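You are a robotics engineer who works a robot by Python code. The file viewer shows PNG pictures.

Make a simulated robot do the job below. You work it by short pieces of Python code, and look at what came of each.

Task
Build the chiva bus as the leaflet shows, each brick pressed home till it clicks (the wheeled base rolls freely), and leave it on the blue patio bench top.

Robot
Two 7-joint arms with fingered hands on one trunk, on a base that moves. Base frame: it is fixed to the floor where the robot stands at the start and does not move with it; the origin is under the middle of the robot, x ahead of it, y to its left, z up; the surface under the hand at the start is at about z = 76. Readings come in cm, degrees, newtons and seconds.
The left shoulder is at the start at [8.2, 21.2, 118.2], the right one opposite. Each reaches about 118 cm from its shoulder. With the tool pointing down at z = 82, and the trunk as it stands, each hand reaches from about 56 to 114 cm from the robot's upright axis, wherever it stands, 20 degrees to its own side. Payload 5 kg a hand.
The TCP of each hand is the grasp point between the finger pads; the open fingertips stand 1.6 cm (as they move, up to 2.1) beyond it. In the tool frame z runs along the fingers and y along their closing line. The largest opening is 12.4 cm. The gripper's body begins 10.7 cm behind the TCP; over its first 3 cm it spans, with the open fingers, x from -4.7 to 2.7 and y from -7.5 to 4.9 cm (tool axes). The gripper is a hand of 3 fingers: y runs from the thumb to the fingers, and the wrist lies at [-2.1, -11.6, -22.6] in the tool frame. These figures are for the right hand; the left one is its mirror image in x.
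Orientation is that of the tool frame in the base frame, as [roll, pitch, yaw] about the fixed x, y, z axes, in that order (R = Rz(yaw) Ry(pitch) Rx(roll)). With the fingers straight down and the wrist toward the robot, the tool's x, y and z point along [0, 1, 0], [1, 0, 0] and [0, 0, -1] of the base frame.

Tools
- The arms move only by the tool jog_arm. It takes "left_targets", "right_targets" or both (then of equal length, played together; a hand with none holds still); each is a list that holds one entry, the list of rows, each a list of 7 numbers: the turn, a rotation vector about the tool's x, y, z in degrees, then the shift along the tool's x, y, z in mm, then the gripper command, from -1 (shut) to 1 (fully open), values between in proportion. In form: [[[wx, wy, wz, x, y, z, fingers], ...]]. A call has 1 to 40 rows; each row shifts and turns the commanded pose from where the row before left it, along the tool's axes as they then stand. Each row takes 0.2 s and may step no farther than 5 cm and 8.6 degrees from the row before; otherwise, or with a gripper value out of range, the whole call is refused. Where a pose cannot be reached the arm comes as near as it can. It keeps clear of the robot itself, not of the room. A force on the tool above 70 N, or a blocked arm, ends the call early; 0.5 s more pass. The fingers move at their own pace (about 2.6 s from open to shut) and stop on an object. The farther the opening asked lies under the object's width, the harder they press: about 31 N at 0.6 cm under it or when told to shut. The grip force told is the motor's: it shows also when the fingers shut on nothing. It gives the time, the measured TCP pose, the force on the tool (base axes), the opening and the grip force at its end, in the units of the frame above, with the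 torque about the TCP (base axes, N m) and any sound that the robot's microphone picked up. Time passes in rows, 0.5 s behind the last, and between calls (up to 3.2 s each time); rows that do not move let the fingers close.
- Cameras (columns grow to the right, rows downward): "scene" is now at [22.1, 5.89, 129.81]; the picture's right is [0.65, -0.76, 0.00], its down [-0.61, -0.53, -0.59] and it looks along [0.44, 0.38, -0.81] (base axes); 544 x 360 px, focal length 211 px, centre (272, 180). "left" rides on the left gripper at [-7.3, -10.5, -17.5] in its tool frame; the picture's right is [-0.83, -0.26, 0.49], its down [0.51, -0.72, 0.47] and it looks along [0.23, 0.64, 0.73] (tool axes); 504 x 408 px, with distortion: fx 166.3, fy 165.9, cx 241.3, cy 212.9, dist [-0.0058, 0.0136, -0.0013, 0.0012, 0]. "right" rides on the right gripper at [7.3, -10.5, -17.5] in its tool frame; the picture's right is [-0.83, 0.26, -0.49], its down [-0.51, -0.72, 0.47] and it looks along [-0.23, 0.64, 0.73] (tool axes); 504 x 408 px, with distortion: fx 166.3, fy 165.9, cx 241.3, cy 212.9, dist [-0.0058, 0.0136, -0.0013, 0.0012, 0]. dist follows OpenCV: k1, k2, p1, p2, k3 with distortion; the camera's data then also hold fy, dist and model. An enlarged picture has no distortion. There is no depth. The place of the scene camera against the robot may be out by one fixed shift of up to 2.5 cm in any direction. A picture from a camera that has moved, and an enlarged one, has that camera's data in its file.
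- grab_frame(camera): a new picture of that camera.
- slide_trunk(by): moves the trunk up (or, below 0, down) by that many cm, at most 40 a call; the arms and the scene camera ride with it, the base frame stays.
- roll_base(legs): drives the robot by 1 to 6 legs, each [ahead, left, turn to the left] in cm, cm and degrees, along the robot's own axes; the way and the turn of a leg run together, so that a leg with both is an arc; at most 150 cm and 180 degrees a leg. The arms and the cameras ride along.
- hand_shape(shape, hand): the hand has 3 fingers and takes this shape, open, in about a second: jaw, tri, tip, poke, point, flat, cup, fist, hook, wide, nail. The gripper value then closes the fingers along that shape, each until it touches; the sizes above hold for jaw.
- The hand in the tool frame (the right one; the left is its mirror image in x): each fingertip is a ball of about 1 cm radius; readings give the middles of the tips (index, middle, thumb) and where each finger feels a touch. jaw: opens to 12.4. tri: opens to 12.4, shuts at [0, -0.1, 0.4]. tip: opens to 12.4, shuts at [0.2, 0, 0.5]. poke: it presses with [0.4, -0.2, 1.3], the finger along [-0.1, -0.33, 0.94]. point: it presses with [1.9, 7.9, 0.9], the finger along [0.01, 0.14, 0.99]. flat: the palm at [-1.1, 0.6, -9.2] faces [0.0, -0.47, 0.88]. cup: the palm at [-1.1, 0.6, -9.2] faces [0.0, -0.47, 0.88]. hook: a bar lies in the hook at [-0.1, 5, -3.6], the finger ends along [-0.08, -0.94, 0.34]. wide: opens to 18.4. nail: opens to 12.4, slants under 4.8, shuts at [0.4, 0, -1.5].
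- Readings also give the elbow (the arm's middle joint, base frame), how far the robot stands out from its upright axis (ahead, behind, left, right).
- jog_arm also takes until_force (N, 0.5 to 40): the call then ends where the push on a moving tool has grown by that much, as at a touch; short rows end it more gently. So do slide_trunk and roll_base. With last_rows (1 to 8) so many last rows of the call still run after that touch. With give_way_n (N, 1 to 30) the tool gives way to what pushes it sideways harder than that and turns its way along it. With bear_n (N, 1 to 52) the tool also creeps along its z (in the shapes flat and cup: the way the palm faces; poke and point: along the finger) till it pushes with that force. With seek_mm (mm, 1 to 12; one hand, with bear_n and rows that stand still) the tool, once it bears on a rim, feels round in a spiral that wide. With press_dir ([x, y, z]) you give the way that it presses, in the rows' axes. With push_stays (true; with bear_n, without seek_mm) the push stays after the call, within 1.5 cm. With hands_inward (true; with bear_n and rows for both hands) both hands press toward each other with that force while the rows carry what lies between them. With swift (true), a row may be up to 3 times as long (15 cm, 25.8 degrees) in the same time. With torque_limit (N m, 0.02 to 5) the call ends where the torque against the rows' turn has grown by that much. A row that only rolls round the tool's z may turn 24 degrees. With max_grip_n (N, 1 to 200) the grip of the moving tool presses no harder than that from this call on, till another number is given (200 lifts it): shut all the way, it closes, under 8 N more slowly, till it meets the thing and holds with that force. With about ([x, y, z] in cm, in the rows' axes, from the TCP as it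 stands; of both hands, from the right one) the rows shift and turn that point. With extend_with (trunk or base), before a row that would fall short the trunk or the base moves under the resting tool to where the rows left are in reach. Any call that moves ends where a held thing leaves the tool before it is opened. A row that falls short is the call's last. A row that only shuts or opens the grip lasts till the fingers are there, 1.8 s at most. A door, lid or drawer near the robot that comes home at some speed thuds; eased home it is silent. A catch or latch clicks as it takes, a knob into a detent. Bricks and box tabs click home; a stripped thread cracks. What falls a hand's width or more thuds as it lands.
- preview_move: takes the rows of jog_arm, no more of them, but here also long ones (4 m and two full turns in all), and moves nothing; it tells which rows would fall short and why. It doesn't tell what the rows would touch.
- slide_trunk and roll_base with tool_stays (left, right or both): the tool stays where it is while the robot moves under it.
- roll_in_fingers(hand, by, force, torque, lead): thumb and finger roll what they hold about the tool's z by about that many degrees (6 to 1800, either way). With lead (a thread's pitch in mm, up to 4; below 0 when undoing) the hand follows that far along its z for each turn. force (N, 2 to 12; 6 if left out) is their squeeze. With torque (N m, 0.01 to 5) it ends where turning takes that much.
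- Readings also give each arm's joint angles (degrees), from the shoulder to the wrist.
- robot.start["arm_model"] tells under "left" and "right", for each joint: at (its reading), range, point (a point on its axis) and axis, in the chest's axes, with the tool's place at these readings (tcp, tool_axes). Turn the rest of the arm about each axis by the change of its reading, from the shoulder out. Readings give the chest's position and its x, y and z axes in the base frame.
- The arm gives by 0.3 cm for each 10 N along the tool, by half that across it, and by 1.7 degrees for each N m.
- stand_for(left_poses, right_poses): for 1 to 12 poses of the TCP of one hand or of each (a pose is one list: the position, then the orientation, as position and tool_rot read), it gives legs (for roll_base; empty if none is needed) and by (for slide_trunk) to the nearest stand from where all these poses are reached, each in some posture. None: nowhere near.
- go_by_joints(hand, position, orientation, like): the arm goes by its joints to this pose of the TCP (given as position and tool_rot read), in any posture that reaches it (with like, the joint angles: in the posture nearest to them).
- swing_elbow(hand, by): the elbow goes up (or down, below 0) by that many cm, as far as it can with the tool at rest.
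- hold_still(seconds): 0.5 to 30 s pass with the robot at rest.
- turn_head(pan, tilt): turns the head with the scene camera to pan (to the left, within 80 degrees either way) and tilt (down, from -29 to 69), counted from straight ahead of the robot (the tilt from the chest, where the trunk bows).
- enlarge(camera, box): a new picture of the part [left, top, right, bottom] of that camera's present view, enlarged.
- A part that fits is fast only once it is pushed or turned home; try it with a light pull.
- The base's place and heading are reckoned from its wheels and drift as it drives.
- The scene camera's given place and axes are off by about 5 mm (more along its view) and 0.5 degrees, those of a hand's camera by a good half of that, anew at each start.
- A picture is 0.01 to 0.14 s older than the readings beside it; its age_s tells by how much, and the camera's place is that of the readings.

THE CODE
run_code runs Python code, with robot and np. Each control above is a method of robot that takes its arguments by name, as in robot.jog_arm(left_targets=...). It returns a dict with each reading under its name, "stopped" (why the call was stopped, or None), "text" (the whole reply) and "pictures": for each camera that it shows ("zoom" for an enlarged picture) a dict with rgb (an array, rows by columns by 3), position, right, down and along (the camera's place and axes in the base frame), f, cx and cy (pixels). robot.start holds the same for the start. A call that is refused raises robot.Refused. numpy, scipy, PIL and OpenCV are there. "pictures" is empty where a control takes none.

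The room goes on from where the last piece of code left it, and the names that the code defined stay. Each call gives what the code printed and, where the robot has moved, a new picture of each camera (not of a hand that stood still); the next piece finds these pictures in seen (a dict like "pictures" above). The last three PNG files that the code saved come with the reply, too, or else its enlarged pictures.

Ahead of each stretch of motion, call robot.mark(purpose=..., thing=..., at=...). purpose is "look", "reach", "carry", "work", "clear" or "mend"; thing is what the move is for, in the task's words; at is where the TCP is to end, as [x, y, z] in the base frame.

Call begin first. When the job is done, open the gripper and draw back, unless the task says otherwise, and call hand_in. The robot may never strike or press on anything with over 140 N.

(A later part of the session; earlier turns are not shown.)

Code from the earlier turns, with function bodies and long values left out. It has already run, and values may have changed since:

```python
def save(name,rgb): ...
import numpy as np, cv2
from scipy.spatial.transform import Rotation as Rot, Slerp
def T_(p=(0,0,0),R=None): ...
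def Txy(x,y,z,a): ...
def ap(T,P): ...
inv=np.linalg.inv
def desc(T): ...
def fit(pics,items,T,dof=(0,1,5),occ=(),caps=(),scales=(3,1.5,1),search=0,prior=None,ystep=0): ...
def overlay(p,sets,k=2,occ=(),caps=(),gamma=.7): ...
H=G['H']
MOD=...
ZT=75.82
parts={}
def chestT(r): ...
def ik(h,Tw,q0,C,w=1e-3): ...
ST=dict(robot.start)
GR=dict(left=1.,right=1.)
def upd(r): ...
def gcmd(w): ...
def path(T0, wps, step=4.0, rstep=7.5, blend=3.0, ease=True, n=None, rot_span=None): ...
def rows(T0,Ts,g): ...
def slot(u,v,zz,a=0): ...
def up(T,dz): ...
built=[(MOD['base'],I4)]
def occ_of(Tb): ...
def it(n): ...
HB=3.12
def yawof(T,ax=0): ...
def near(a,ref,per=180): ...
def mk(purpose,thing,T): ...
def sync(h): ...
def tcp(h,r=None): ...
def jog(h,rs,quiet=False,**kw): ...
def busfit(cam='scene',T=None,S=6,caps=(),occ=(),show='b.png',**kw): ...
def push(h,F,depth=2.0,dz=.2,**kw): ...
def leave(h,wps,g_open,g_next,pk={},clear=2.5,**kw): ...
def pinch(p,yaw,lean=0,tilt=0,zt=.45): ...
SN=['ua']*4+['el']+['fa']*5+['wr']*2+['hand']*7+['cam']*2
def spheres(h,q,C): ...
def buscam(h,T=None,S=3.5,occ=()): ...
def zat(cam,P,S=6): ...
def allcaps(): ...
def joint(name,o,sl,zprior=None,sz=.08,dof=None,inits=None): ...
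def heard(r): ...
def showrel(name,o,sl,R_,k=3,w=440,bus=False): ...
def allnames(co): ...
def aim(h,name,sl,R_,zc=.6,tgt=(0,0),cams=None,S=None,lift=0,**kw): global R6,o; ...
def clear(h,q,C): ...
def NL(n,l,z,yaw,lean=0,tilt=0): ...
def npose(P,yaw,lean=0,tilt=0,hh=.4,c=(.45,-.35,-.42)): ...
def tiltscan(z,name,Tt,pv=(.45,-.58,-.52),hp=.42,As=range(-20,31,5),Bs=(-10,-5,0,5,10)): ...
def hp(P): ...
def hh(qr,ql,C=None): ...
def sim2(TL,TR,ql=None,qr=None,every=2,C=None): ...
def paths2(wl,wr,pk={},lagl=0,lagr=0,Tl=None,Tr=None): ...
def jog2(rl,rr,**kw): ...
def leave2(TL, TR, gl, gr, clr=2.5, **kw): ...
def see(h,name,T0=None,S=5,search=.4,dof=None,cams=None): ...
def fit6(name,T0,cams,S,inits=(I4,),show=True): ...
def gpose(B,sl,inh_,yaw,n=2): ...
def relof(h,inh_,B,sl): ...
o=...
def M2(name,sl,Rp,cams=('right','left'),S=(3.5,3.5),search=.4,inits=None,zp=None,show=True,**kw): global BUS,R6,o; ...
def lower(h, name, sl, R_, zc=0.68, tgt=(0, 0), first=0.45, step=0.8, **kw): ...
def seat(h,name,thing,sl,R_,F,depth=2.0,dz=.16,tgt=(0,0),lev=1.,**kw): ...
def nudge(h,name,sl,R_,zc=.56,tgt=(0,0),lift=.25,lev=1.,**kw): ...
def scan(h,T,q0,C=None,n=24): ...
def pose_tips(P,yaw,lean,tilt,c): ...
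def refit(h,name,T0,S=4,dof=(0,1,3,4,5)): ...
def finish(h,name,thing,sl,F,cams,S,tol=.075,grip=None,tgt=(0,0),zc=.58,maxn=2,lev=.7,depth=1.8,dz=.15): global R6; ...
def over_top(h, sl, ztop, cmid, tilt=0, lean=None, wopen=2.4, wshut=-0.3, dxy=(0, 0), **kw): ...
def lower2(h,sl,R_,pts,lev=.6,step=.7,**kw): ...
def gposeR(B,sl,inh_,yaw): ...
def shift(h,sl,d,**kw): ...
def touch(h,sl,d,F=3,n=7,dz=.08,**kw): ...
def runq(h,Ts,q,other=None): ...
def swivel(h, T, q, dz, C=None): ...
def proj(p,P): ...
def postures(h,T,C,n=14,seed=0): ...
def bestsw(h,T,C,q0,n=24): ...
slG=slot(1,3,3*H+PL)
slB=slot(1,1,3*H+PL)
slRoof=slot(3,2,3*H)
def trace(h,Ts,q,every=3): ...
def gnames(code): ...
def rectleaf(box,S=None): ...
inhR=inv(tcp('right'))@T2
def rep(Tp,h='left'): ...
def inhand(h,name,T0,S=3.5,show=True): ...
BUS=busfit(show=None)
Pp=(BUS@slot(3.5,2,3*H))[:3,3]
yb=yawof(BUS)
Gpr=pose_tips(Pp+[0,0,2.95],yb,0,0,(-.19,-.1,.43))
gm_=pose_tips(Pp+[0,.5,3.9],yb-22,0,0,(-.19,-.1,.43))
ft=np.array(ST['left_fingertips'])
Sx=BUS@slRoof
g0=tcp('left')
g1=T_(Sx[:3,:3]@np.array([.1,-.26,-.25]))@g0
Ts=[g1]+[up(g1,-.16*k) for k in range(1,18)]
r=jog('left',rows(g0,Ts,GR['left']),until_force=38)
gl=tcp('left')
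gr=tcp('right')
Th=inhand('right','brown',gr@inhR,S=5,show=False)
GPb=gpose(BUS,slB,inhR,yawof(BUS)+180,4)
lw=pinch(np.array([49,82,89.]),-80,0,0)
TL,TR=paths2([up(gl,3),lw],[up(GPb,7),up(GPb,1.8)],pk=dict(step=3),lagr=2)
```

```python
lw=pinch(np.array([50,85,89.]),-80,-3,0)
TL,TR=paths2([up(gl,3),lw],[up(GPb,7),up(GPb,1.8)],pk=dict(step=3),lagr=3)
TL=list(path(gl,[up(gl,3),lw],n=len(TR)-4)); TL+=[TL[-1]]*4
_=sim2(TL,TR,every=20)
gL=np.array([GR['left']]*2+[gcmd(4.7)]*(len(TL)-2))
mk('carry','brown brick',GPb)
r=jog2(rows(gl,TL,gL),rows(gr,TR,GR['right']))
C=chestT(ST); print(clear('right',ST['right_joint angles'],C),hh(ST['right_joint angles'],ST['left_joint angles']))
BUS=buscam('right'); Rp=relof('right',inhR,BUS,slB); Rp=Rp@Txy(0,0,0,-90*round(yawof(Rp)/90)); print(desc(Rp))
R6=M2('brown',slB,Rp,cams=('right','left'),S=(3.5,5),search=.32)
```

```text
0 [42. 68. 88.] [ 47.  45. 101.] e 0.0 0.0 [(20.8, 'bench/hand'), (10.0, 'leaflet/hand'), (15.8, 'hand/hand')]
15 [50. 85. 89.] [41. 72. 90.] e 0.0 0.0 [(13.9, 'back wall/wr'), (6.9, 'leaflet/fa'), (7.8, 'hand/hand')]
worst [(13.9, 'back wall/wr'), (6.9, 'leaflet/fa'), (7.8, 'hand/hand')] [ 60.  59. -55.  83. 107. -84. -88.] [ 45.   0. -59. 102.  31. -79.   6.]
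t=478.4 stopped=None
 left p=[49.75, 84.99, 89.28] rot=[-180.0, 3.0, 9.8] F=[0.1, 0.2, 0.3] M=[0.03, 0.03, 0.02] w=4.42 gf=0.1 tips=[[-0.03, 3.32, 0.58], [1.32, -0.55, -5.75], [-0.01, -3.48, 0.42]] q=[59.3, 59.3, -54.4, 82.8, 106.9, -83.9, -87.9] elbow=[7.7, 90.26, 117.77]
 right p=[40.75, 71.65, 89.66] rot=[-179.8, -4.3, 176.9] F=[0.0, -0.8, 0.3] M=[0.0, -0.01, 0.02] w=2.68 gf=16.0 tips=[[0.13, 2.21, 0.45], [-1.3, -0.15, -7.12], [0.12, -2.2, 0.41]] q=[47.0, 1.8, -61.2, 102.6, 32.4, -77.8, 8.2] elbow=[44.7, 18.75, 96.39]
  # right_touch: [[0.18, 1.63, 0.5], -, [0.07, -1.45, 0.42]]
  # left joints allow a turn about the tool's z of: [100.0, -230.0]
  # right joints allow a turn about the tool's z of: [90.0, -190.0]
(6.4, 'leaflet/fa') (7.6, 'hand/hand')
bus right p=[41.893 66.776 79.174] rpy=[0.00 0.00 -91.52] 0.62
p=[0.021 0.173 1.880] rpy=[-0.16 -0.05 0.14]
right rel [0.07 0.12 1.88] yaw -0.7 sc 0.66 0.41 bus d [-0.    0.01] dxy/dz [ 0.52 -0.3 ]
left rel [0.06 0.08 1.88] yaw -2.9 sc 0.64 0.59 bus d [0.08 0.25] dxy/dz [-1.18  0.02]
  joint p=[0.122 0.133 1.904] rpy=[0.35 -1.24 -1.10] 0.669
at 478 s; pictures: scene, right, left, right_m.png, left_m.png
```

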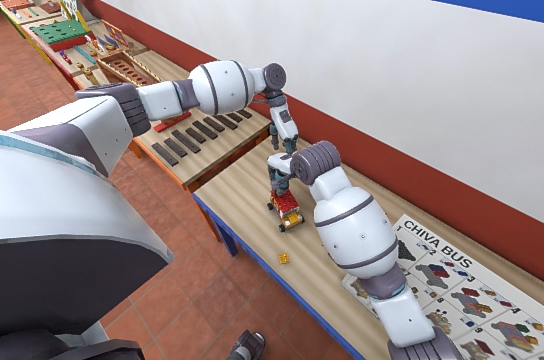

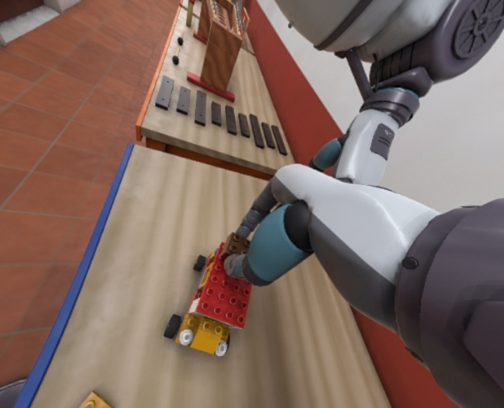

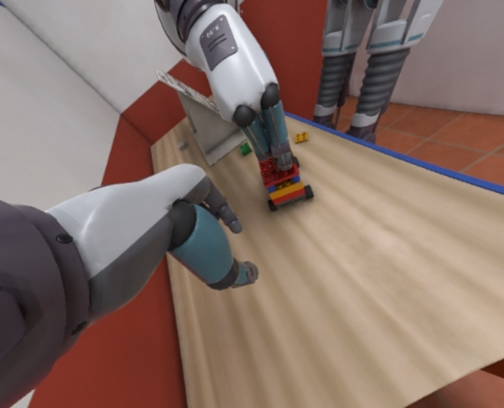

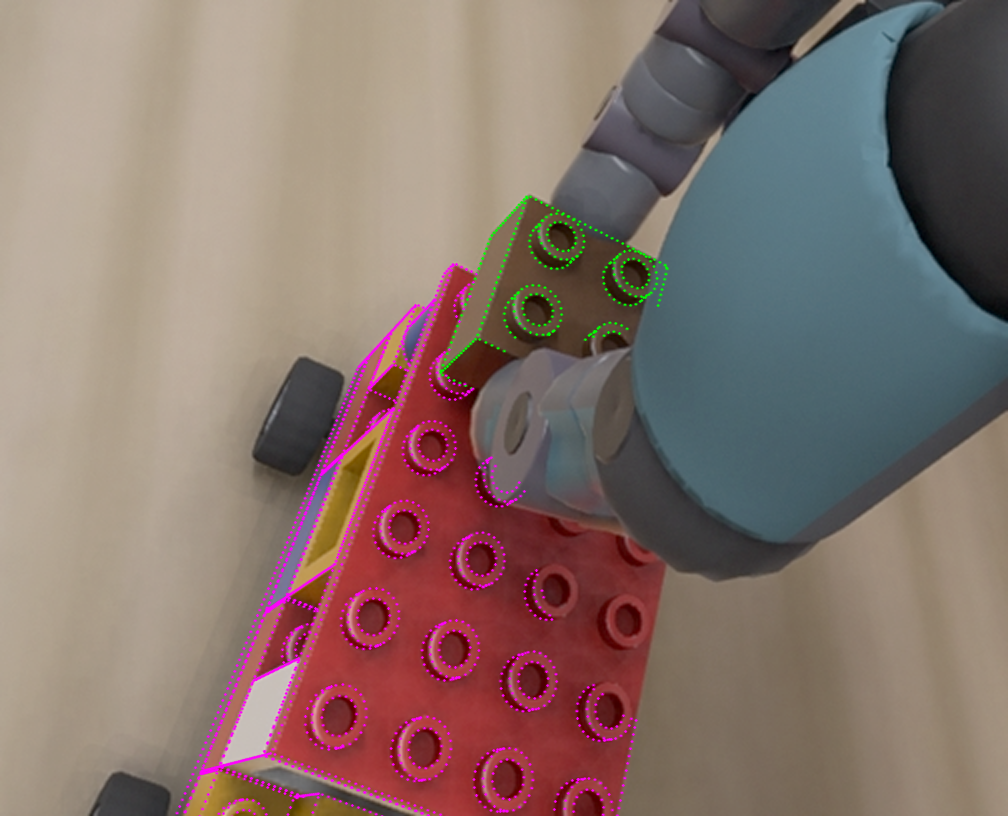

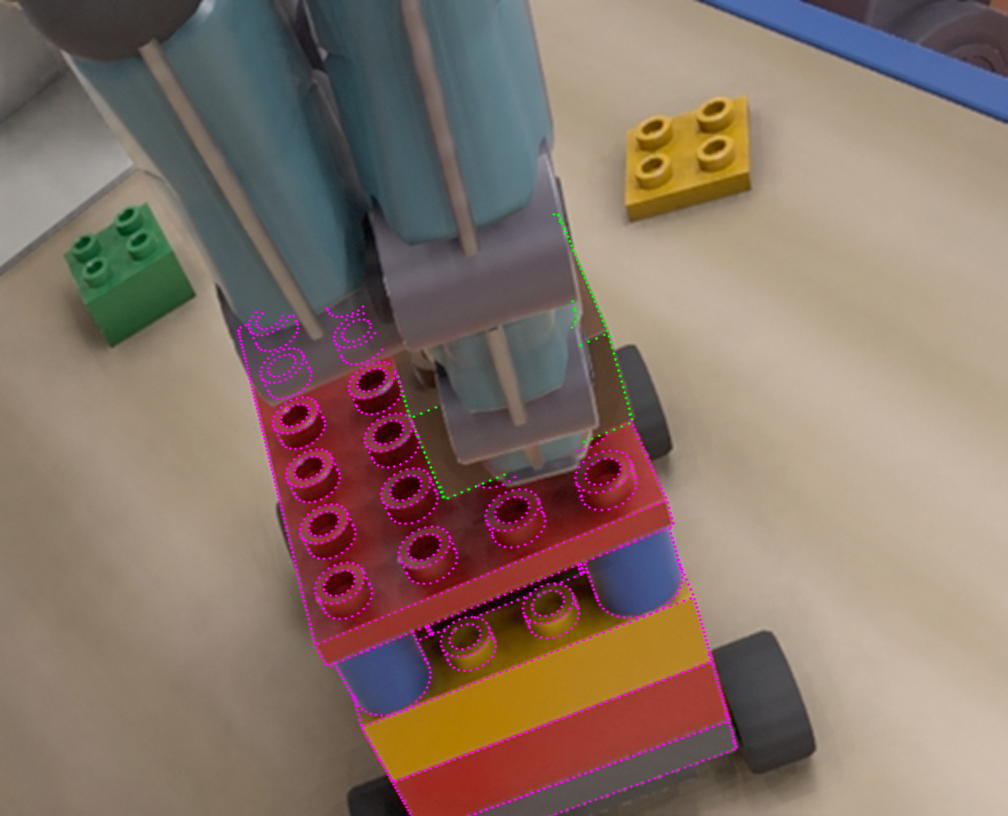

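```python
def M3(name,sl,Rp,cams,S,search=.2,zp=None,show=False,six=('right','left')):
    global o,R6,BUS
    hgt=MOD[parts[name][0]]['h']; cp=allcaps(); item=it(name); o=[]
    for cam,s_ in zip(cams,S):
        z=zat(cam,(BUS@sl)[:3,3]*.8+BUS[:3,3]*.2+[0,0,Rp[2,3]*.6+hgt*.5+.8],s_); cpp=[k for k in cp if np.linalg.norm(np.array(k[0])-z['position'])>3]
        oc=[(item[0][0],BUS@sl@Rp)]
        T2,s2=fit([z],built,BUS,caps=cpp,occ=oc,search=.32,dof=(0,1,5))
        if cam in six: T2,s2=fit([z],built,T2,caps=cpp,occ=oc,dof=(0,1,2,3,4,5),scales=(2,1.3,1))
        T1,s1=fit([z],item,T2@sl@Rp,caps=cpp,occ=occ_of(T2),search=search,dof=(0,1,5),scales=(2,1.3,1))
        R_=inv(T2@sl)@T1; d=(T2@sl)[:3,:3].T@(T1[:3,3]+[0,0,.6]-z['position'])
        print(cam,'rel',np.round(R_[:3,3],2),'yaw %.1f'%near(yawof(R_),0,90),'sc',round(s1,2),round(s2,2),'| bus',desc(T2),'dxy/dz',np.round(d[:2]/d[2],2))
        o.append((T1,T2,z))
    R6=joint(name,o,sl,zp)
    B=o[0][1]; P=(B@sl)[:3,3]; B0=Txy(0,0,ZT+HB,yawof(B)); B0[:2,3]=P[:2]-(B0@sl)[:2,3]; BUS=B0
    if show:
        for T1,T2,z in o:
            cpp=[k for k in cp if np.linalg.norm(np.array(k[0])-z['position'])>3]; Tq=T2@sl@R6
            save(z['cam']+'_m.png',overlay(z,[(it(name),Tq),(built,T2)],occ=[(it(name)[0][0],Tq)]+occ_of(T2),caps=cpp))
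    return R6
R6=M3('brown',slB,T_(R6[:3,3]),('right','left','scene'),(3.5,5,8),show=True)
```

```text
right rel [0.03 0.14 1.9 ] yaw -0.9 sc 0.66 0.38 | bus p=[41.926 66.855 79.098] rpy=[0.12 0.51 -91.33] dxy/dz [ 0.51 -0.3 ]
left rel [0.05 0.06 1.9 ] yaw -2.4 sc 0.62 0.55 | bus p=[41.914 66.938 79.059] rpy=[-0.38 0.18 -91.79] dxy/dz [-1.19  0.01]
scene rel [-0.01  0.16  1.9 ] yaw -0.5 sc 0.73 0.46 | bus p=[42.051 66.788 79.174] rpy=[0.00 0.00 -91.41] dxy/dz [ 0.59 -0.31]
  joint p=[0.092 0.098 1.948] rpy=[-0.37 -1.13 -1.02] 0.507
at 478 s; pictures: right_m.png, left_m.png, scene_m.png
```

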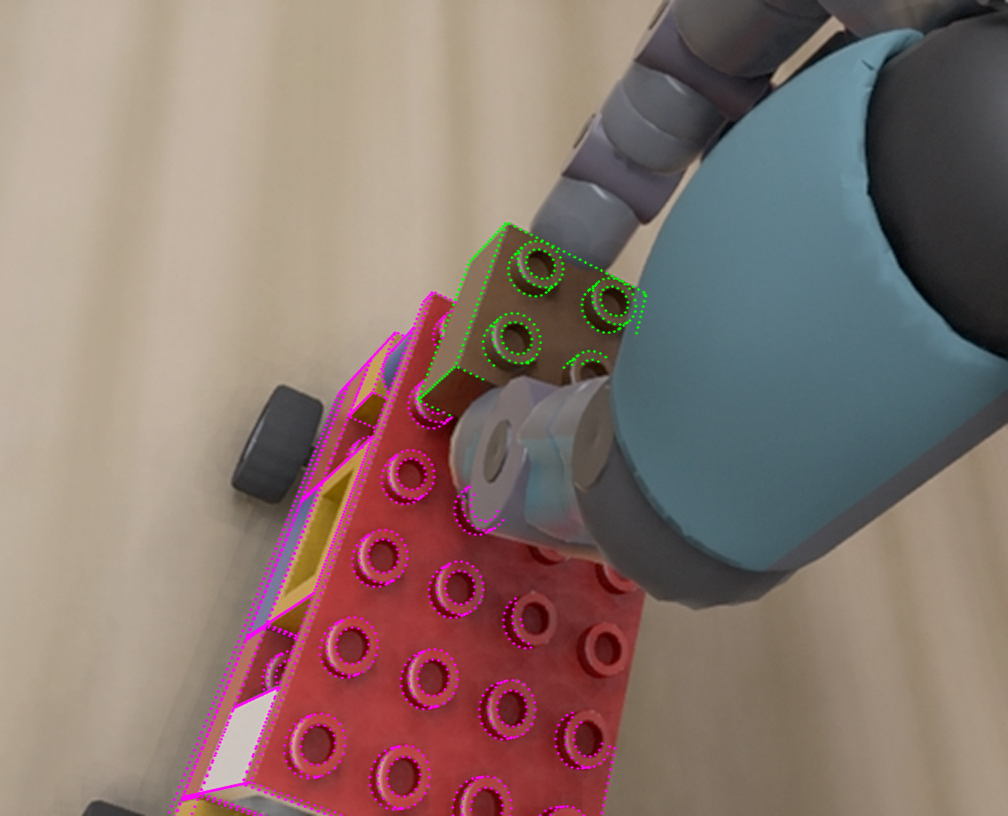

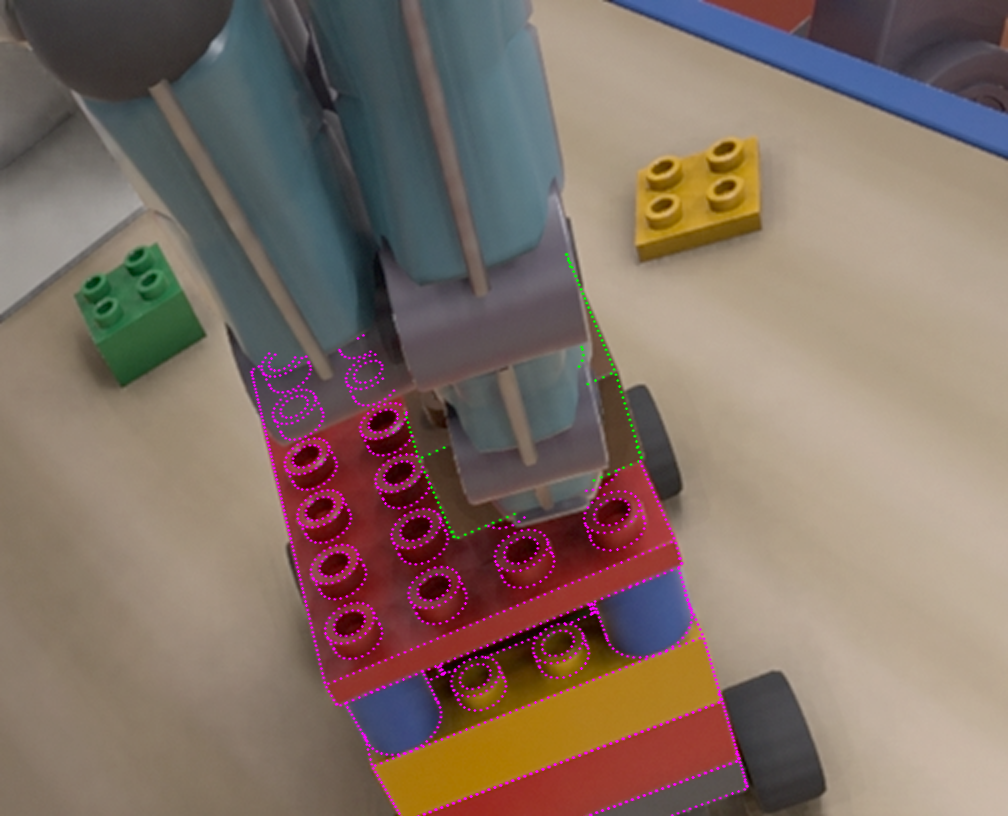

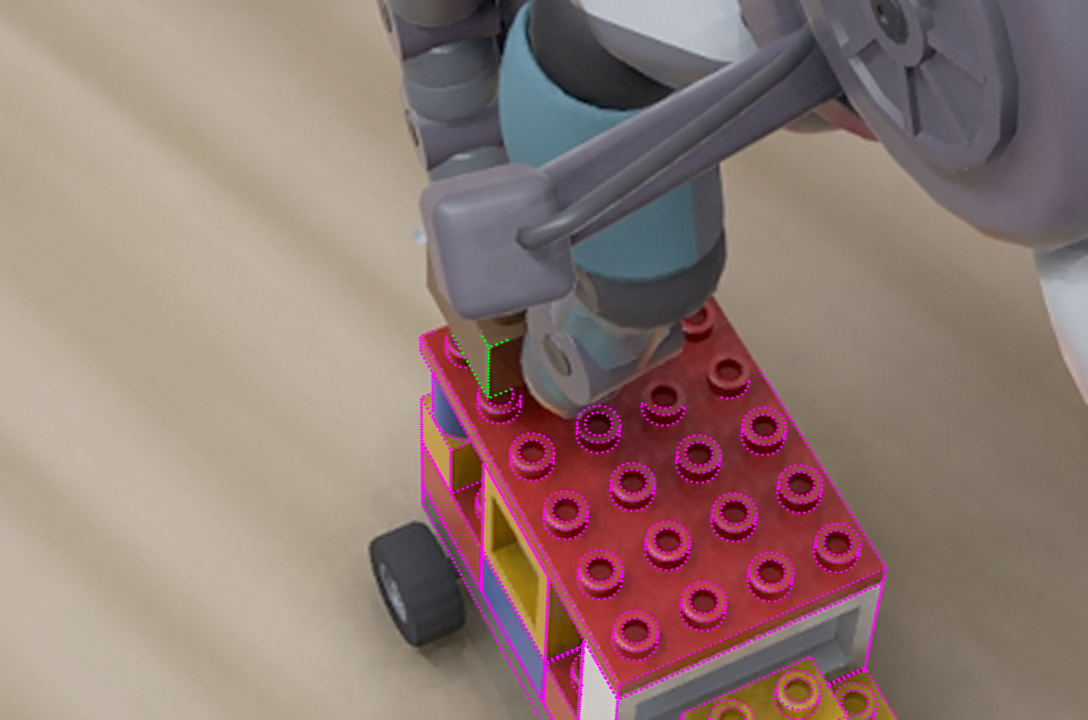

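```python
o=[(o[0][0],BUS.copy(),o[0][2])]+o[1:]
Rc=T_((.07,.11,1.93),Rot.from_euler('xyz',[0,-.6,-1.0],degrees=True).as_matrix())
Rp=lower('right','brown',slB,Rc,zc=.64,step=.5)
R6=M3('brown',slB,Txy(0,0,.64,0),('right','left'),(4,5.5),search=.16,show=False); showrel('brown',o,slB,R6,k=2,bus=False)
```

```text
t=479.7 stopped=None
 right p=[40.68, 71.73, 88.25] rot=[179.7, -4.0, 178.1] F=[-0.5, 0.0, 0.4] M=[0.02, 0.02, 0.0] w=2.68 gf=16.2 tips=[[0.13, 2.21, 0.45], [-1.3, -0.15, -7.12], [0.12, -2.2, 0.41]] q=[46.4, 2.2, -61.7, 101.7, 32.5, -75.8, 6.6] elbow=[44.02, 18.04, 95.92]
  # right_touch: [[0.23, 1.55, 0.51], -, [0.15, -1.5, 0.35]]
  # right joints allow a turn about the tool's z of: [100.0, -190.0]
  by arm p=[-0.047 0.073 0.587] rpy=[0.28 0.10 0.06]
right rel [0.02 0.03 0.64] yaw -0.3 sc 0.66 0.3 | bus p=[41.971 67.002 78.982] rpy=[-0.09 0.98 -91.11] dxy/dz [ 0.52 -0.3 ]
left rel [-0.12 -0.01  0.64] yaw -1.8 sc 0.57 0.54 | bus p=[41.936 66.916 79.017] rpy=[-0.42 0.33 -91.64] dxy/dz [-1.11  0.02]
  joint p=[0.013 0.033 0.583] rpy=[0.04 -0.66 0.04] 0.637
at 480 s; pictures: scene, right, a.png
```

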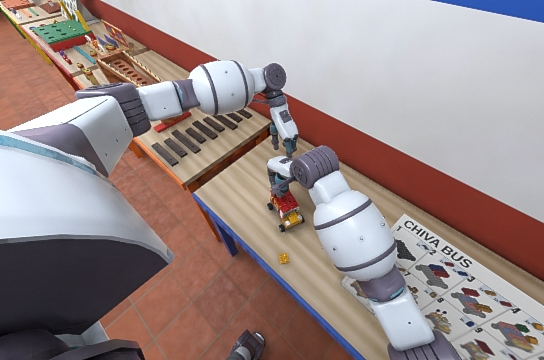

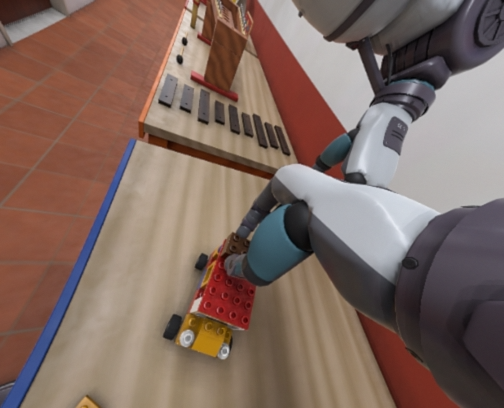

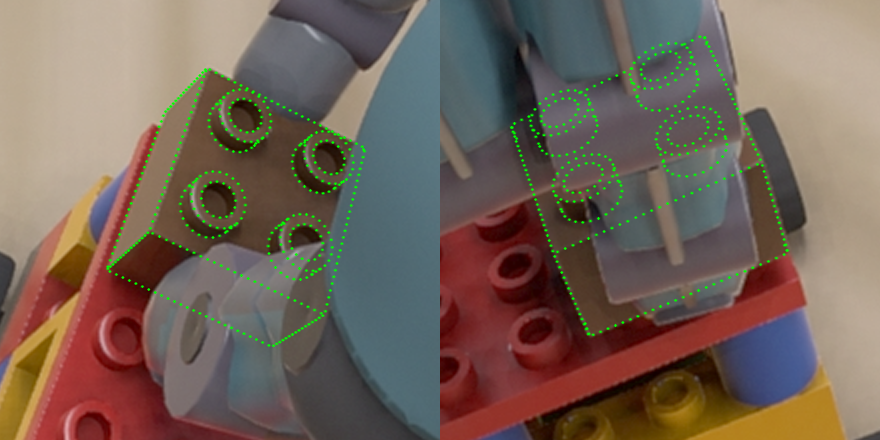

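```python
mk('work','brown brick',GPb)
Sx=BUS@slB; g0=tcp('right'); g1=T_(Sx[:3,:3]@np.array([0,-.02,-.08]))@g0
Ts=[g1,up(g1,-.1),up(g1,-.2)]+[up(g1,-.2-.13*k) for k in range(1,12)]
r=jog('right',rows(g0,Ts,GR['right']),until_force=22); print(heard(r))
R6=M3('brown',slB,Txy(0,0,.1,0),('right','left'),(4,5.5),search=.16,show=False); showrel('brown',o,slB,R6,k=2,bus=False)
```

```text
t=483.2 stopped=stopped in row 14 (right hand): the force on the tool changed by as much as was asked; the commanded pose now lies on the row's line, as far along as the tool got
 right p=[40.59, 71.8, 87.66] rot=[179.7, -4.0, 178.0] F=[-0.8, 0.5, 2.9] M=[-0.04, 0.0, 0.0] w=2.69 gf=15.9 tips=[[0.13, 2.21, 0.45], [-1.3, -0.15, -7.12], [0.12, -2.2, 0.41]] q=[46.2, 2.2, -61.9, 101.1, 32.3, -75.1, 6.4] elbow=[44.27, 18.09, 95.76]
  # right_touch: [[0.22, 1.62, 0.53], -, [0.09, -1.46, 0.37]]
  # right joints allow a turn about the tool's z of: [100.0, -190.0]
  # stopped in row 14 (right hand): the force on the tool changed by as much as was asked; the commanded pose now lies on the row's line, as far along as the tool got
[]
right rel [-0.01 -0.03  0.1 ] yaw -0.0 sc 0.64 0.28 | bus p=[41.852 67.106 78.811] rpy=[-0.17 0.95 -91.02] dxy/dz [ 0.52 -0.31]
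left rel [-0.08 -0.01  0.1 ] yaw 0.6 sc 0.57 0.55 | bus p=[41.910 67.111 79.054] rpy=[-0.32 0.17 -91.46] dxy/dz [-1.07  0.02]
  joint p=[-0.010 0.015 0.079] rpy=[1.16 -0.62 0.29] 0.648
at 483 s; pictures: scene, right, a.png
```

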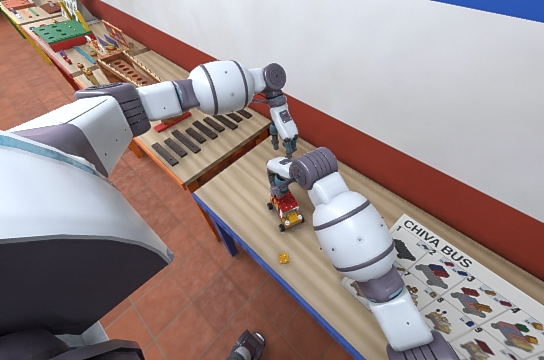

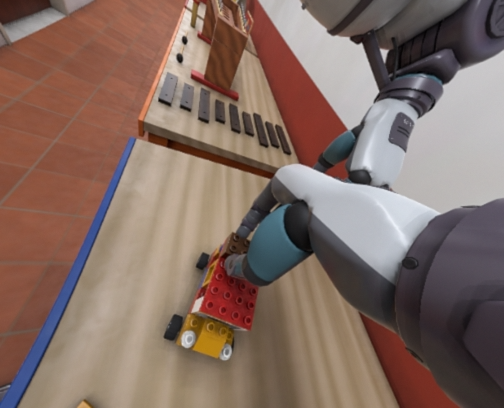

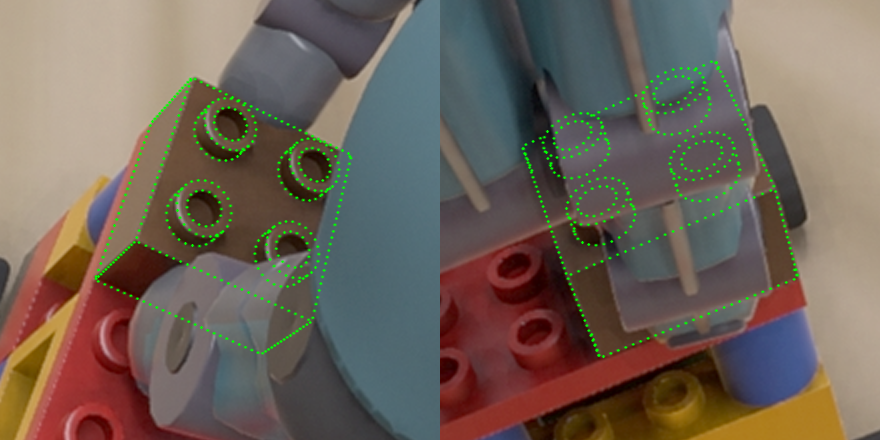

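```python
r=push('right',27,depth=1.6,dz=.14,max_grip_n=20); print(heard(r))
R6=M3('brown',slB,Txy(0,0,.05,0),('right','left'),(4,5.5),search=.16,show=False); showrel('brown',o,slB,R6,k=2,bus=False)
```

```text
t=485.7 stopped=None
 right p=[40.53, 71.88, 87.7] rot=[179.8, -4.0, 178.1] F=[2.2, -0.4, 28.6] M=[-0.47, 0.04, 0.07] w=2.88 gf=20.3 tips=[[0.13, 2.21, 0.45], [-1.3, -0.15, -7.12], [0.03, -2.29, 0.36]] q=[46.1, 2.0, -61.9, 100.6, 32.3, -75.0, 6.3] elbow=[44.09, 18.04, 95.9]
  # right_touch: [[0.27, 1.7, 0.49], -, [0.14, -2.07, 1.0]]
  # right joints allow a turn about the tool's z of: [100.0, -190.0]
  # heard: click
['heard: click']
right rel [-0.02 -0.03  0.05] yaw 0.2 sc 0.64 0.27 | bus p=[41.976 67.170 78.885] rpy=[-0.03 0.83 -91.35] dxy/dz [ 0.53 -0.31]
left rel [-0.04  0.01  0.05] yaw 1.0 sc 0.63 0.57 | bus p=[42.044 67.105 79.163] rpy=[-0.29 0.14 -91.55] dxy/dz [-1.06  0.01]
  joint p=[0.021 -0.002 0.059] rpy=[0.89 -1.11 0.09] 0.665
at 486 s; pictures: scene, a.png
```

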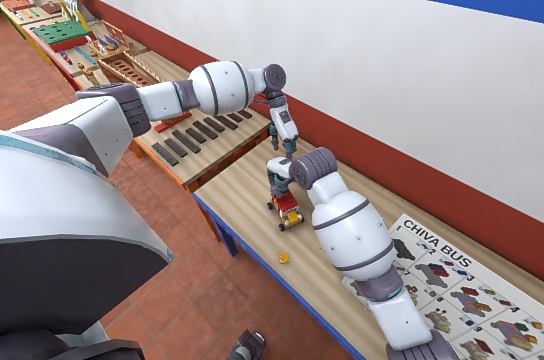

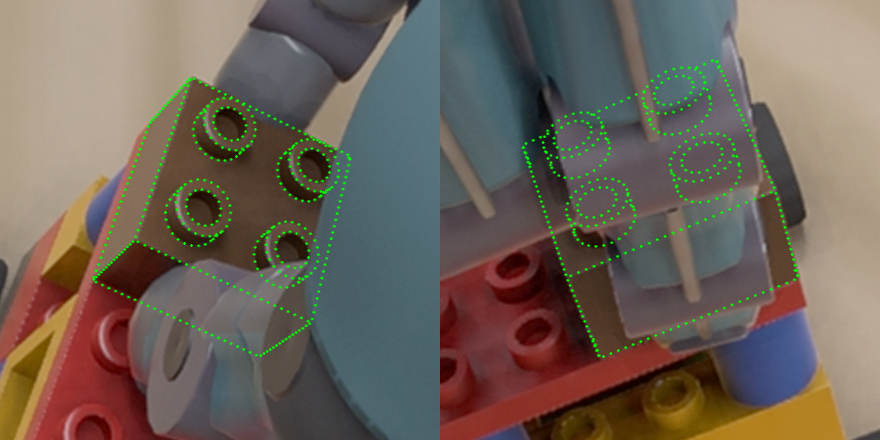

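```python
built.append((MOD[parts['brown'][0]],slB))
Tg=see('left','greenA',cams=['left'],S=7); parts['greenA'][1]=Tg
GG=pose_tips(Tg[:3,3]+[0,0,1.78],yawof(Tg)+90,-10,-2,(-.1,-.05,.42))
C=chestT(ST); gl=tcp('left'); gr=tcp('right')
park=NL(62,-4,108,78,10)
wr_=[up(gr,6),NL(60,25,102,76,6),NL(60,12,106,72,8),park]
wl_=[NL(72,48,93,-35,-8),up(GG,10),up(GG,.8)]
TR=list(path(gr,wr_,step=4)); TL=list(path(gl,wl_,step=4)); print(len(TR),len(TL))
lag=8; n=max(len(TR),len(TL)+lag); TL=[gl]*lag+TL; TR=TR+[TR[-1]]*(n-len(TR))
_=sim2(TL,TR,every=3)
print(np.round([(inv(BUS)@T)[:3,3] for T in TL[lag:]],1))
```

```text
left greenA p=[49.409 46.222 75.971] rpy=[0.00 0.00 -82.62] 0.68 d [0.05 0.03] | free z: -0.41
18 17
0 [50. 85. 89.] [41. 72. 89.] e 0.0 0.0 [(14.0, 'back wall/wr'), (6.4, 'leaflet/fa'), (7.8, 'hand/hand')]
3 [50. 85. 89.] [42. 65. 96.] e 0.0 0.0 [(14.0, 'back wall/wr'), (7.8, 'leaflet/fa'), (13.1, 'hand/hand')]
6 [50. 85. 89.] [45. 54. 99.] e 0.0 0.0 [(14.0, 'back wall/wr'), (10.3, 'leaflet/fa'), (23.1, 'hand/hand')]
9 [50. 82. 90.] [ 48.  43. 103.] e 0.0 0.0 [(16.5, 'back wall/wr'), (9.8, 'leaflet/hand'), (31.0, 'hand/hand')]
12 [50. 75. 92.] [ 52.  32. 106.] e 0.0 0.0 [(21.9, 'back wall/wr'), (9.4, 'leaflet/hand'), (36.0, 'hand/hand')]
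15 [50. 67. 92.] [ 58.  22. 108.] e 0.0 0.0 [(21.5, 'leaflet/hand'), (9.3, 'leaflet/hand'), (39.8, 'hand/hand')]
18 [50. 56. 90.] [ 59.  18. 108.] e 0.0 0.0 [(12.1, 'leaflet/hand'), (9.3, 'leaflet/hand'), (34.9, 'hand/hand')]
21 [49. 47. 86.] [ 59.  18. 108.] e 0.0 0.0 [(4.5, 'leaflet/hand'), (9.3, 'leaflet/hand'), (26.9, 'hand/cam')]
24 [49. 46. 79.] [ 59.  18. 108.] e 0.0 0.0 [(4.7, 'leaflet/hand'), (9.3, 'leaflet/hand'), (29.3, 'hand/cam')]
worst [(4.5, 'leaflet/hand'), (6.4, 'leaflet/fa'), (7.8, 'hand/hand')] [ 27.  44. -56. 126.  10. -62.  57.] [ 23.  55.   0. 132.  87. -86.  -9.]
[[-17.1   7.5  10.4]
 [-14.8   7.6  10.9]
 [-12.6   7.7  11.5]
 [-10.3   7.8  12.1]
 [ -8.1   8.   12.7]
 [ -5.6   8.1  13.3]
 [ -2.8   8.2  13.5]
 [  0.2   8.2  13.1]
 [  3.8   8.1  12.3]
 [  7.5   8.1  11.6]
 [ 11.2   8.   10.9]
 [ 14.8   8.   10.1]
 [ 18.4   8.    9.3]
 [ 20.4   7.9   7.2]
 [ 20.5   7.9   3.5]
 [ 20.5   7.9   0.9]
 [ 20.5   7.9  -0.2]]
at 486 s; pictures: left_m.png
```

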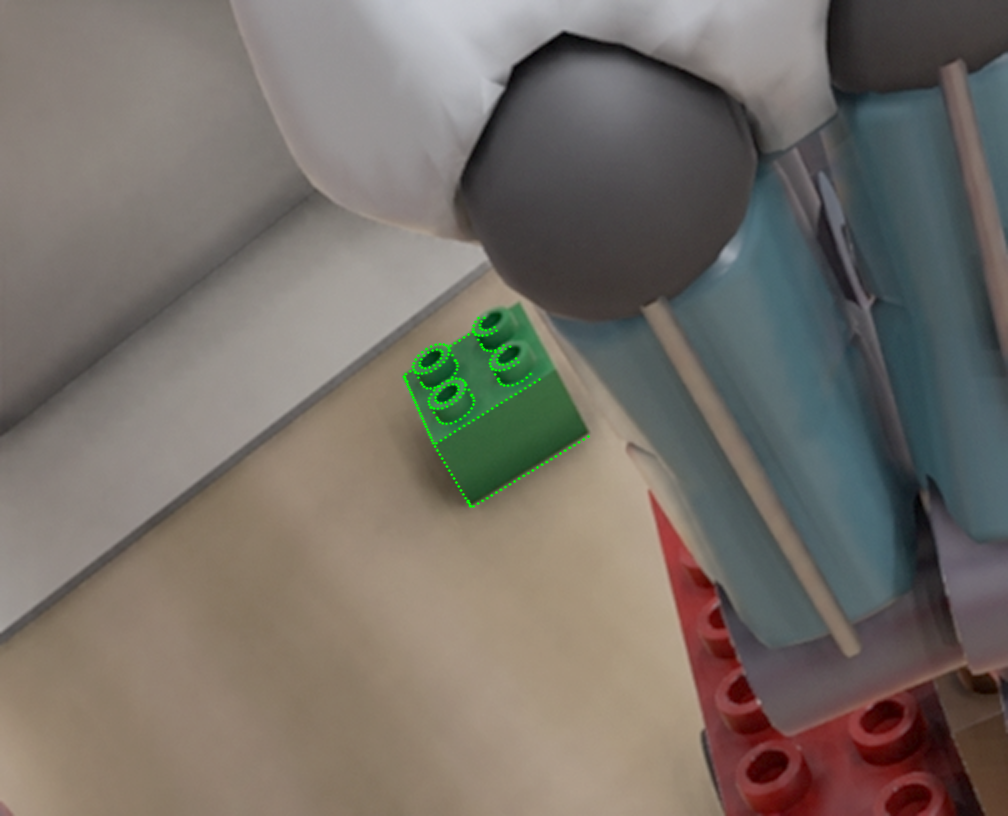

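```python
def busclear(h,Ts,q,top=9.0):
    w=(99,'')
    for T in Ts:
        q,e,_=ik(h,T,np.array(q,float),C); c,rr,_,_=spheres(h,q,C); p=ap(inv(BUS),c); d=np.linalg.norm(p-np.clip(p,[-6.4,-4.8,-3.2],[6.4,4.8,top]),axis=1)-rr
        w=min(w,(round(float(d.min()),1),SN[int(d.argmin())]))
    return w
g0=up(gr,1.05)
TR=list(path(g0,wr_,step=4)); TL=list(path(gl,wl_,step=4)); lag=3; n=max(len(TR),len(TL)+lag); TL=[gl]*lag+TL; TR=TR+[TR[-1]]*(n-len(TR))
_=sim2(TL,TR,every=30); print(busclear('left',TL,ST['left_joint angles']))
mk('clear','brown brick',park)
r=jog('right',rows(gr,[up(gr,.55),g0],GR['right'])+[[0,0,0,0,0,0,gcmd(4.0)]])
mk('reach','green brick',GG)
gr=tcp('right'); gR=np.array([gcmd(4.0)]*3+[gcmd(4.7)]*(len(TR)-3))
r=jog2(rows(gl,TL,gcmd(4.7)),rows(gr,TR,gR))
C=chestT(ST); print(clear('right',ST['right_joint angles'],C),clear('left',ST['left_joint angles'],C))
Tg=see('left','greenA',cams=['left'],S=5); parts['greenA'][1]=Tg
```

```text
0 [50. 85. 89.] [41. 72. 90.] e 0.0 0.0 [(14.0, 'back wall/wr'), (6.7, 'leaflet/fa'), (7.8, 'hand/hand')]
19 [49. 46. 79.] [ 59.  18. 108.] e 0.0 0.0 [(4.7, 'leaflet/hand'), (9.3, 'leaflet/hand'), (29.3, 'hand/cam')]
worst [(4.5, 'leaflet/hand'), (6.7, 'leaflet/fa'), (7.8, 'hand/hand')] [ 27.  44. -56. 126.  10. -62.  57.] [ 23.  55.   0. 132.  87. -86.  -9.]
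(4.9, 'hand')
t=487.4 stopped=None
 right p=[40.54, 71.69, 87.53] rot=[179.9, -3.9, 178.1] F=[-1.0, -0.2, 8.7] M=[-0.23, -0.06, 0.0] w=4.07 gf=0.0 tips=[[0.18, 2.81, 0.53], [-1.3, -0.15, -7.12], [0.0, -2.92, 0.32]] q=[46.1, 2.1, -62.0, 101.0, 32.1, -75.2, 6.4] elbow=[44.03, 18.17, 95.99]
  # right_touch: [-, -, [-0.53, -2.91, 1.04]]
  # right joints allow a turn about the tool's z of: [100.0, -190.0]
t=492.1 stopped=None
 left p=[49.48, 46.47, 78.94] rot=[177.9, 10.2, 97.1] F=[0.0, -0.2, -0.1] M=[-0.01, -0.01, 0.01] w=4.42 gf=0.0 tips=[[-0.03, 3.32, 0.58], [1.32, -0.55, -5.75], [-0.01, -3.48, 0.42]] q=[30.4, 45.1, -59.7, 126.1, 9.4, -61.9, 60.4] elbow=[2.8, 79.75, 101.14]
 right p=[59.7, 18.06, 107.22] rot=[179.9, -10.4, 168.0] F=[0.2, -1.1, -0.6] M=[0.01, 0.0, 0.01] w=4.66 gf=0.1 tips=[[0.05, 3.23, 0.58], [-1.17, -0.43, -5.65], [0.03, -3.27, 0.38]] q=[21.5, 58.9, -1.4, 131.8, 88.3, -81.1, -9.7] elbow=[41.56, -28.81, 111.09]
  # left joints allow a turn about the tool's z of: [280.0, -80.0]
  # right joints allow a turn about the tool's z of: [50.0, -180.0]
(7.9, 'right wall/el') (4.7, 'leaflet/hand')
left greenA p=[49.447 46.477 75.971] rpy=[0.00 0.00 -81.98] 0.63 d [0.04 0.26] | free z: -0.09
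at 492 s; pictures: scene, right, left, left_m.png
```

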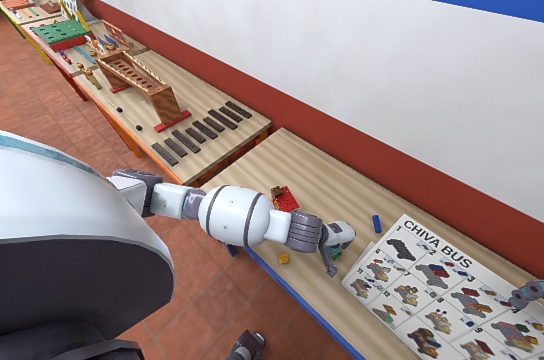

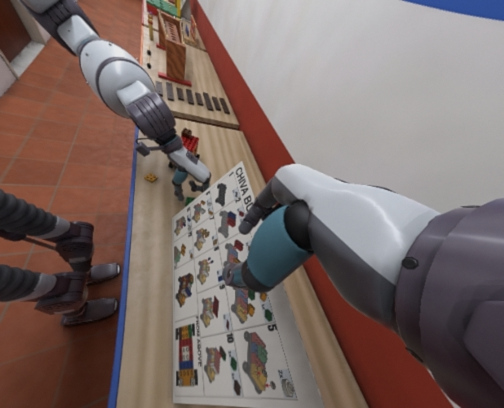

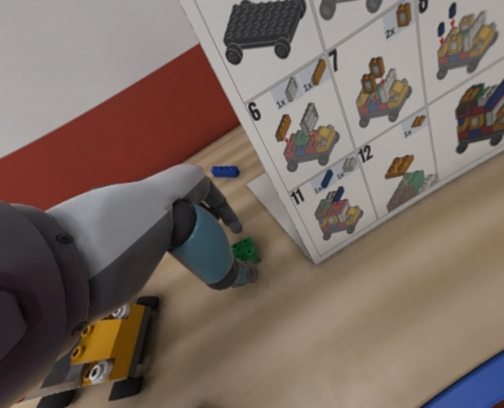

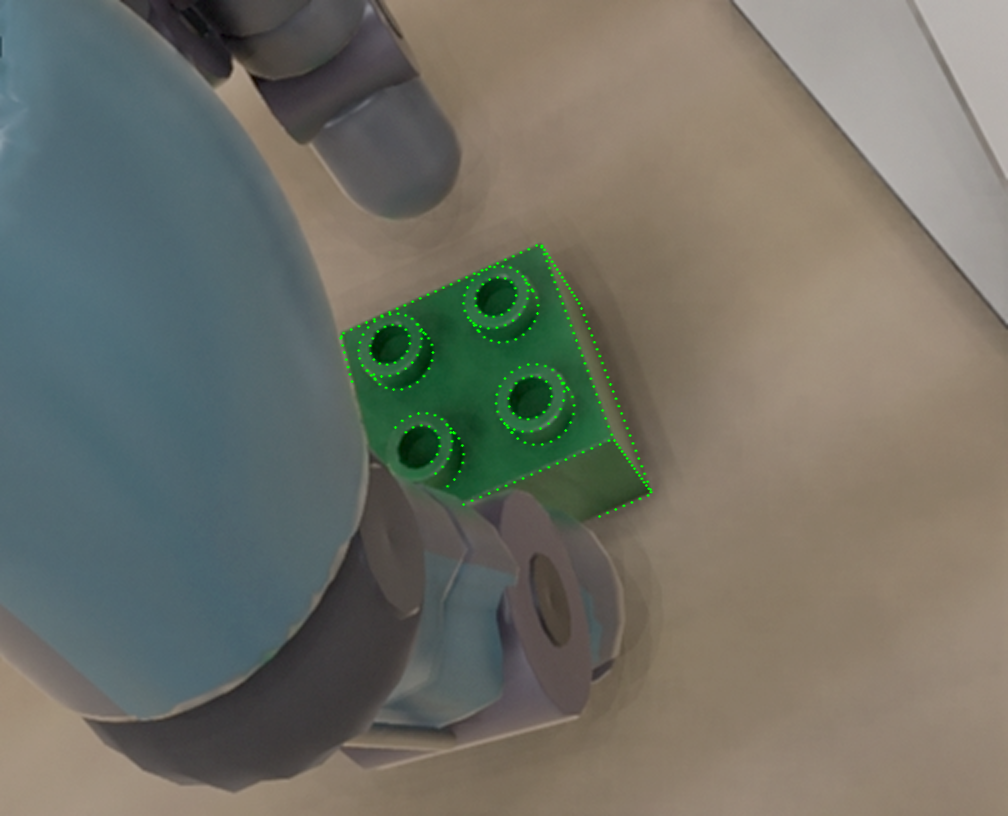

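```python
GG=pose_tips(Tg[:3,3]+[0,0,1.78],yawof(Tg)+90,-10,-2,(-.1,-.02,.42)); gl=tcp('left')
r=jog('left',rows(gl,[GG],GR['left'])+[[0,0,0,0,0,0,gcmd(1.6)]]*2,max_grip_n=18)
Tg=see('left','greenA',cams=['left'],S=5); inhL=inv(tcp('left'))@Tg; print(desc(inhL))
print(np.round([ap(inv(Tg)@tcp('left'),np.array(f)) for f in ST['left_fingertips']],2))
BUS=busfit(caps=allcaps(),du=2.5)
```

```text
t=493.8 stopped=None
 left p=[49.36, 46.56, 78.12] rot=[178.2, 9.8, 98.2] F=[0.4, 0.1, 0.2] M=[0.01, 0.02, 0.0] w=2.68 gf=17.9 tips=[[-0.26, 2.24, 0.43], [1.19, -0.46, -6.64], [-0.03, -2.35, 0.33]] q=[29.6, 44.7, -59.6, 125.4, 8.4, -62.1, 61.1] elbow=[2.45, 79.34, 100.93]
  # left_touch: [[-0.07, 1.58, 0.54], -, [-0.03, -1.6, 0.41]]
  # left joints allow a turn about the tool's z of: [280.0, -90.0]
left greenA p=[49.245 46.417 75.971] rpy=[0.00 0.00 -84.08] 0.59 d [-0.2  -0.06] | free z: -0.07
p=[0.126 -0.069 2.022] rpy=[177.88 -9.72 -177.47]
[[ 0.01  2.26  1.7 ]
 [-2.49 -0.75  8.34]
 [-0.03 -2.33  1.63]]
bus p=[42.057 66.380 79.174] rpy=[0.00 0.00 -91.31] [np.float64(0.59), np.float64(0.57), np.float64(0.41), np.float64(0.37)]
at 494 s; pictures: scene, left, left_m.png, b.png
```

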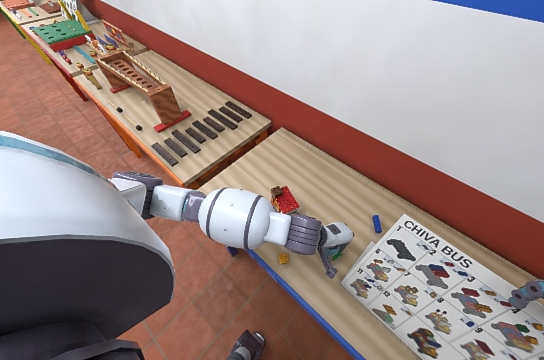

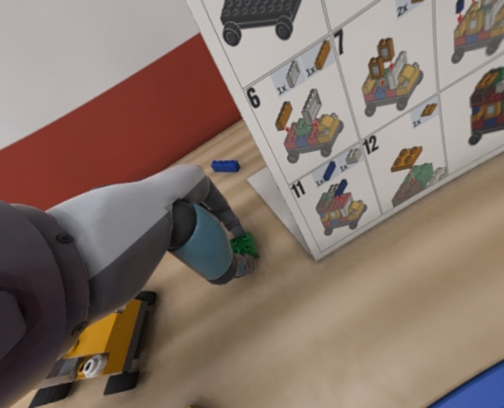

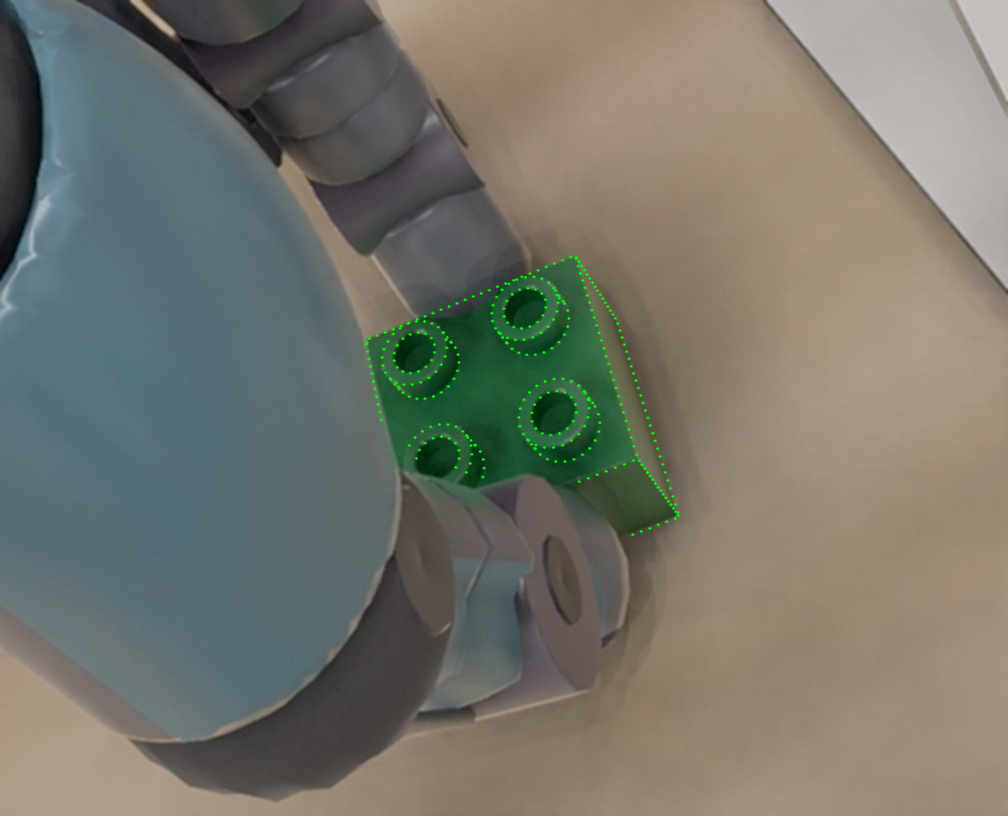

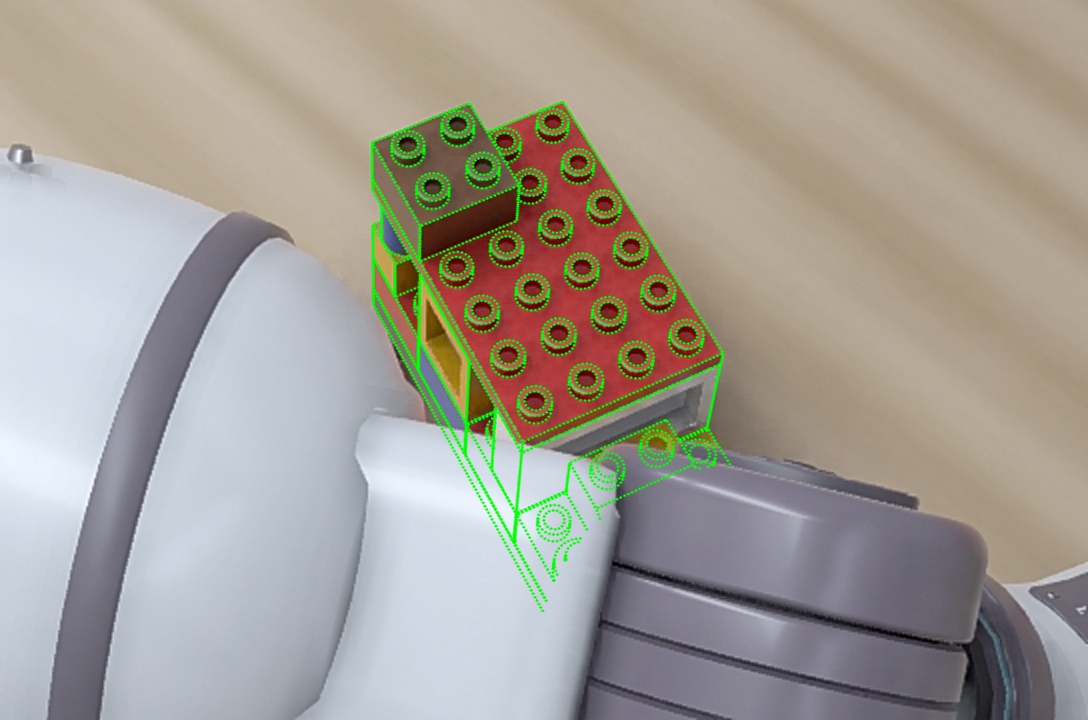

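```python
GPg=gpose(BUS,slG,inhL,yawof(BUS),4); print(desc(GPg),yawof(GPg,1))
off=T_(BUS[:3,:3]@np.array([0,.35,0])); gl=tcp('left')
wl_=[up(gl,8),T_(BUS[:3,:3]@np.array([9,3,0]))@up(GPg,5.5)@Txy(0,0,0,-35),off@up(GPg,4.5),off@up(GPg,2.0)]
TL=path(gl,wl_,step=3.5,blend=2); print(len(TL),runq('left',TL,np.array(ST['left_joint angles']),np.array(ST['right_joint angles'])))
print(np.round([(inv(BUS)@T@inhL)[:3,3] for T in TL],1).tolist(),[round(yawof(T,1)) for T in TL])
```

```text
p=[43.987 71.138 87.589] rpy=[178.28 9.80 0.90] -88.81075320040543
18 (array([ 56.43686264,  60.00967469, -57.59232323, 100.41372692,
       106.86550636, -84.41037737, -76.89139156]), 0.0, [(4.9, 'leaflet/hand'), (27.8, 'hand/cam')])
[[19.8, 7.6, -1.5], [19.8, 7.6, 1.9], [19.4, 7.6, 4.4], [17.7, 7.2, 5.7], [15.9, 6.8, 6.6], [14.1, 6.5, 7.4], [12.3, 6.1, 8.2], [10.5, 5.7, 9.0], [8.7, 5.4, 9.9], [6.8, 5.0, 10.7], [5.0, 4.7, 11.4], [3.2, 4.2, 11.7], [1.3, 3.7, 11.6], [-0.6, 3.2, 11.4], [-2.4, 2.6, 11.2], [-4.3, 2.1, 10.8], [-4.8, 1.9, 9.4], [-4.8, 1.9, 8.4]] [8, 8, 7, 0, -7, -14, -22, -29, -36, -44, -51, -58, -65, -73, -80, -87, -89, -89]
at 494 s; pictures: none, as the robot has not moved
```

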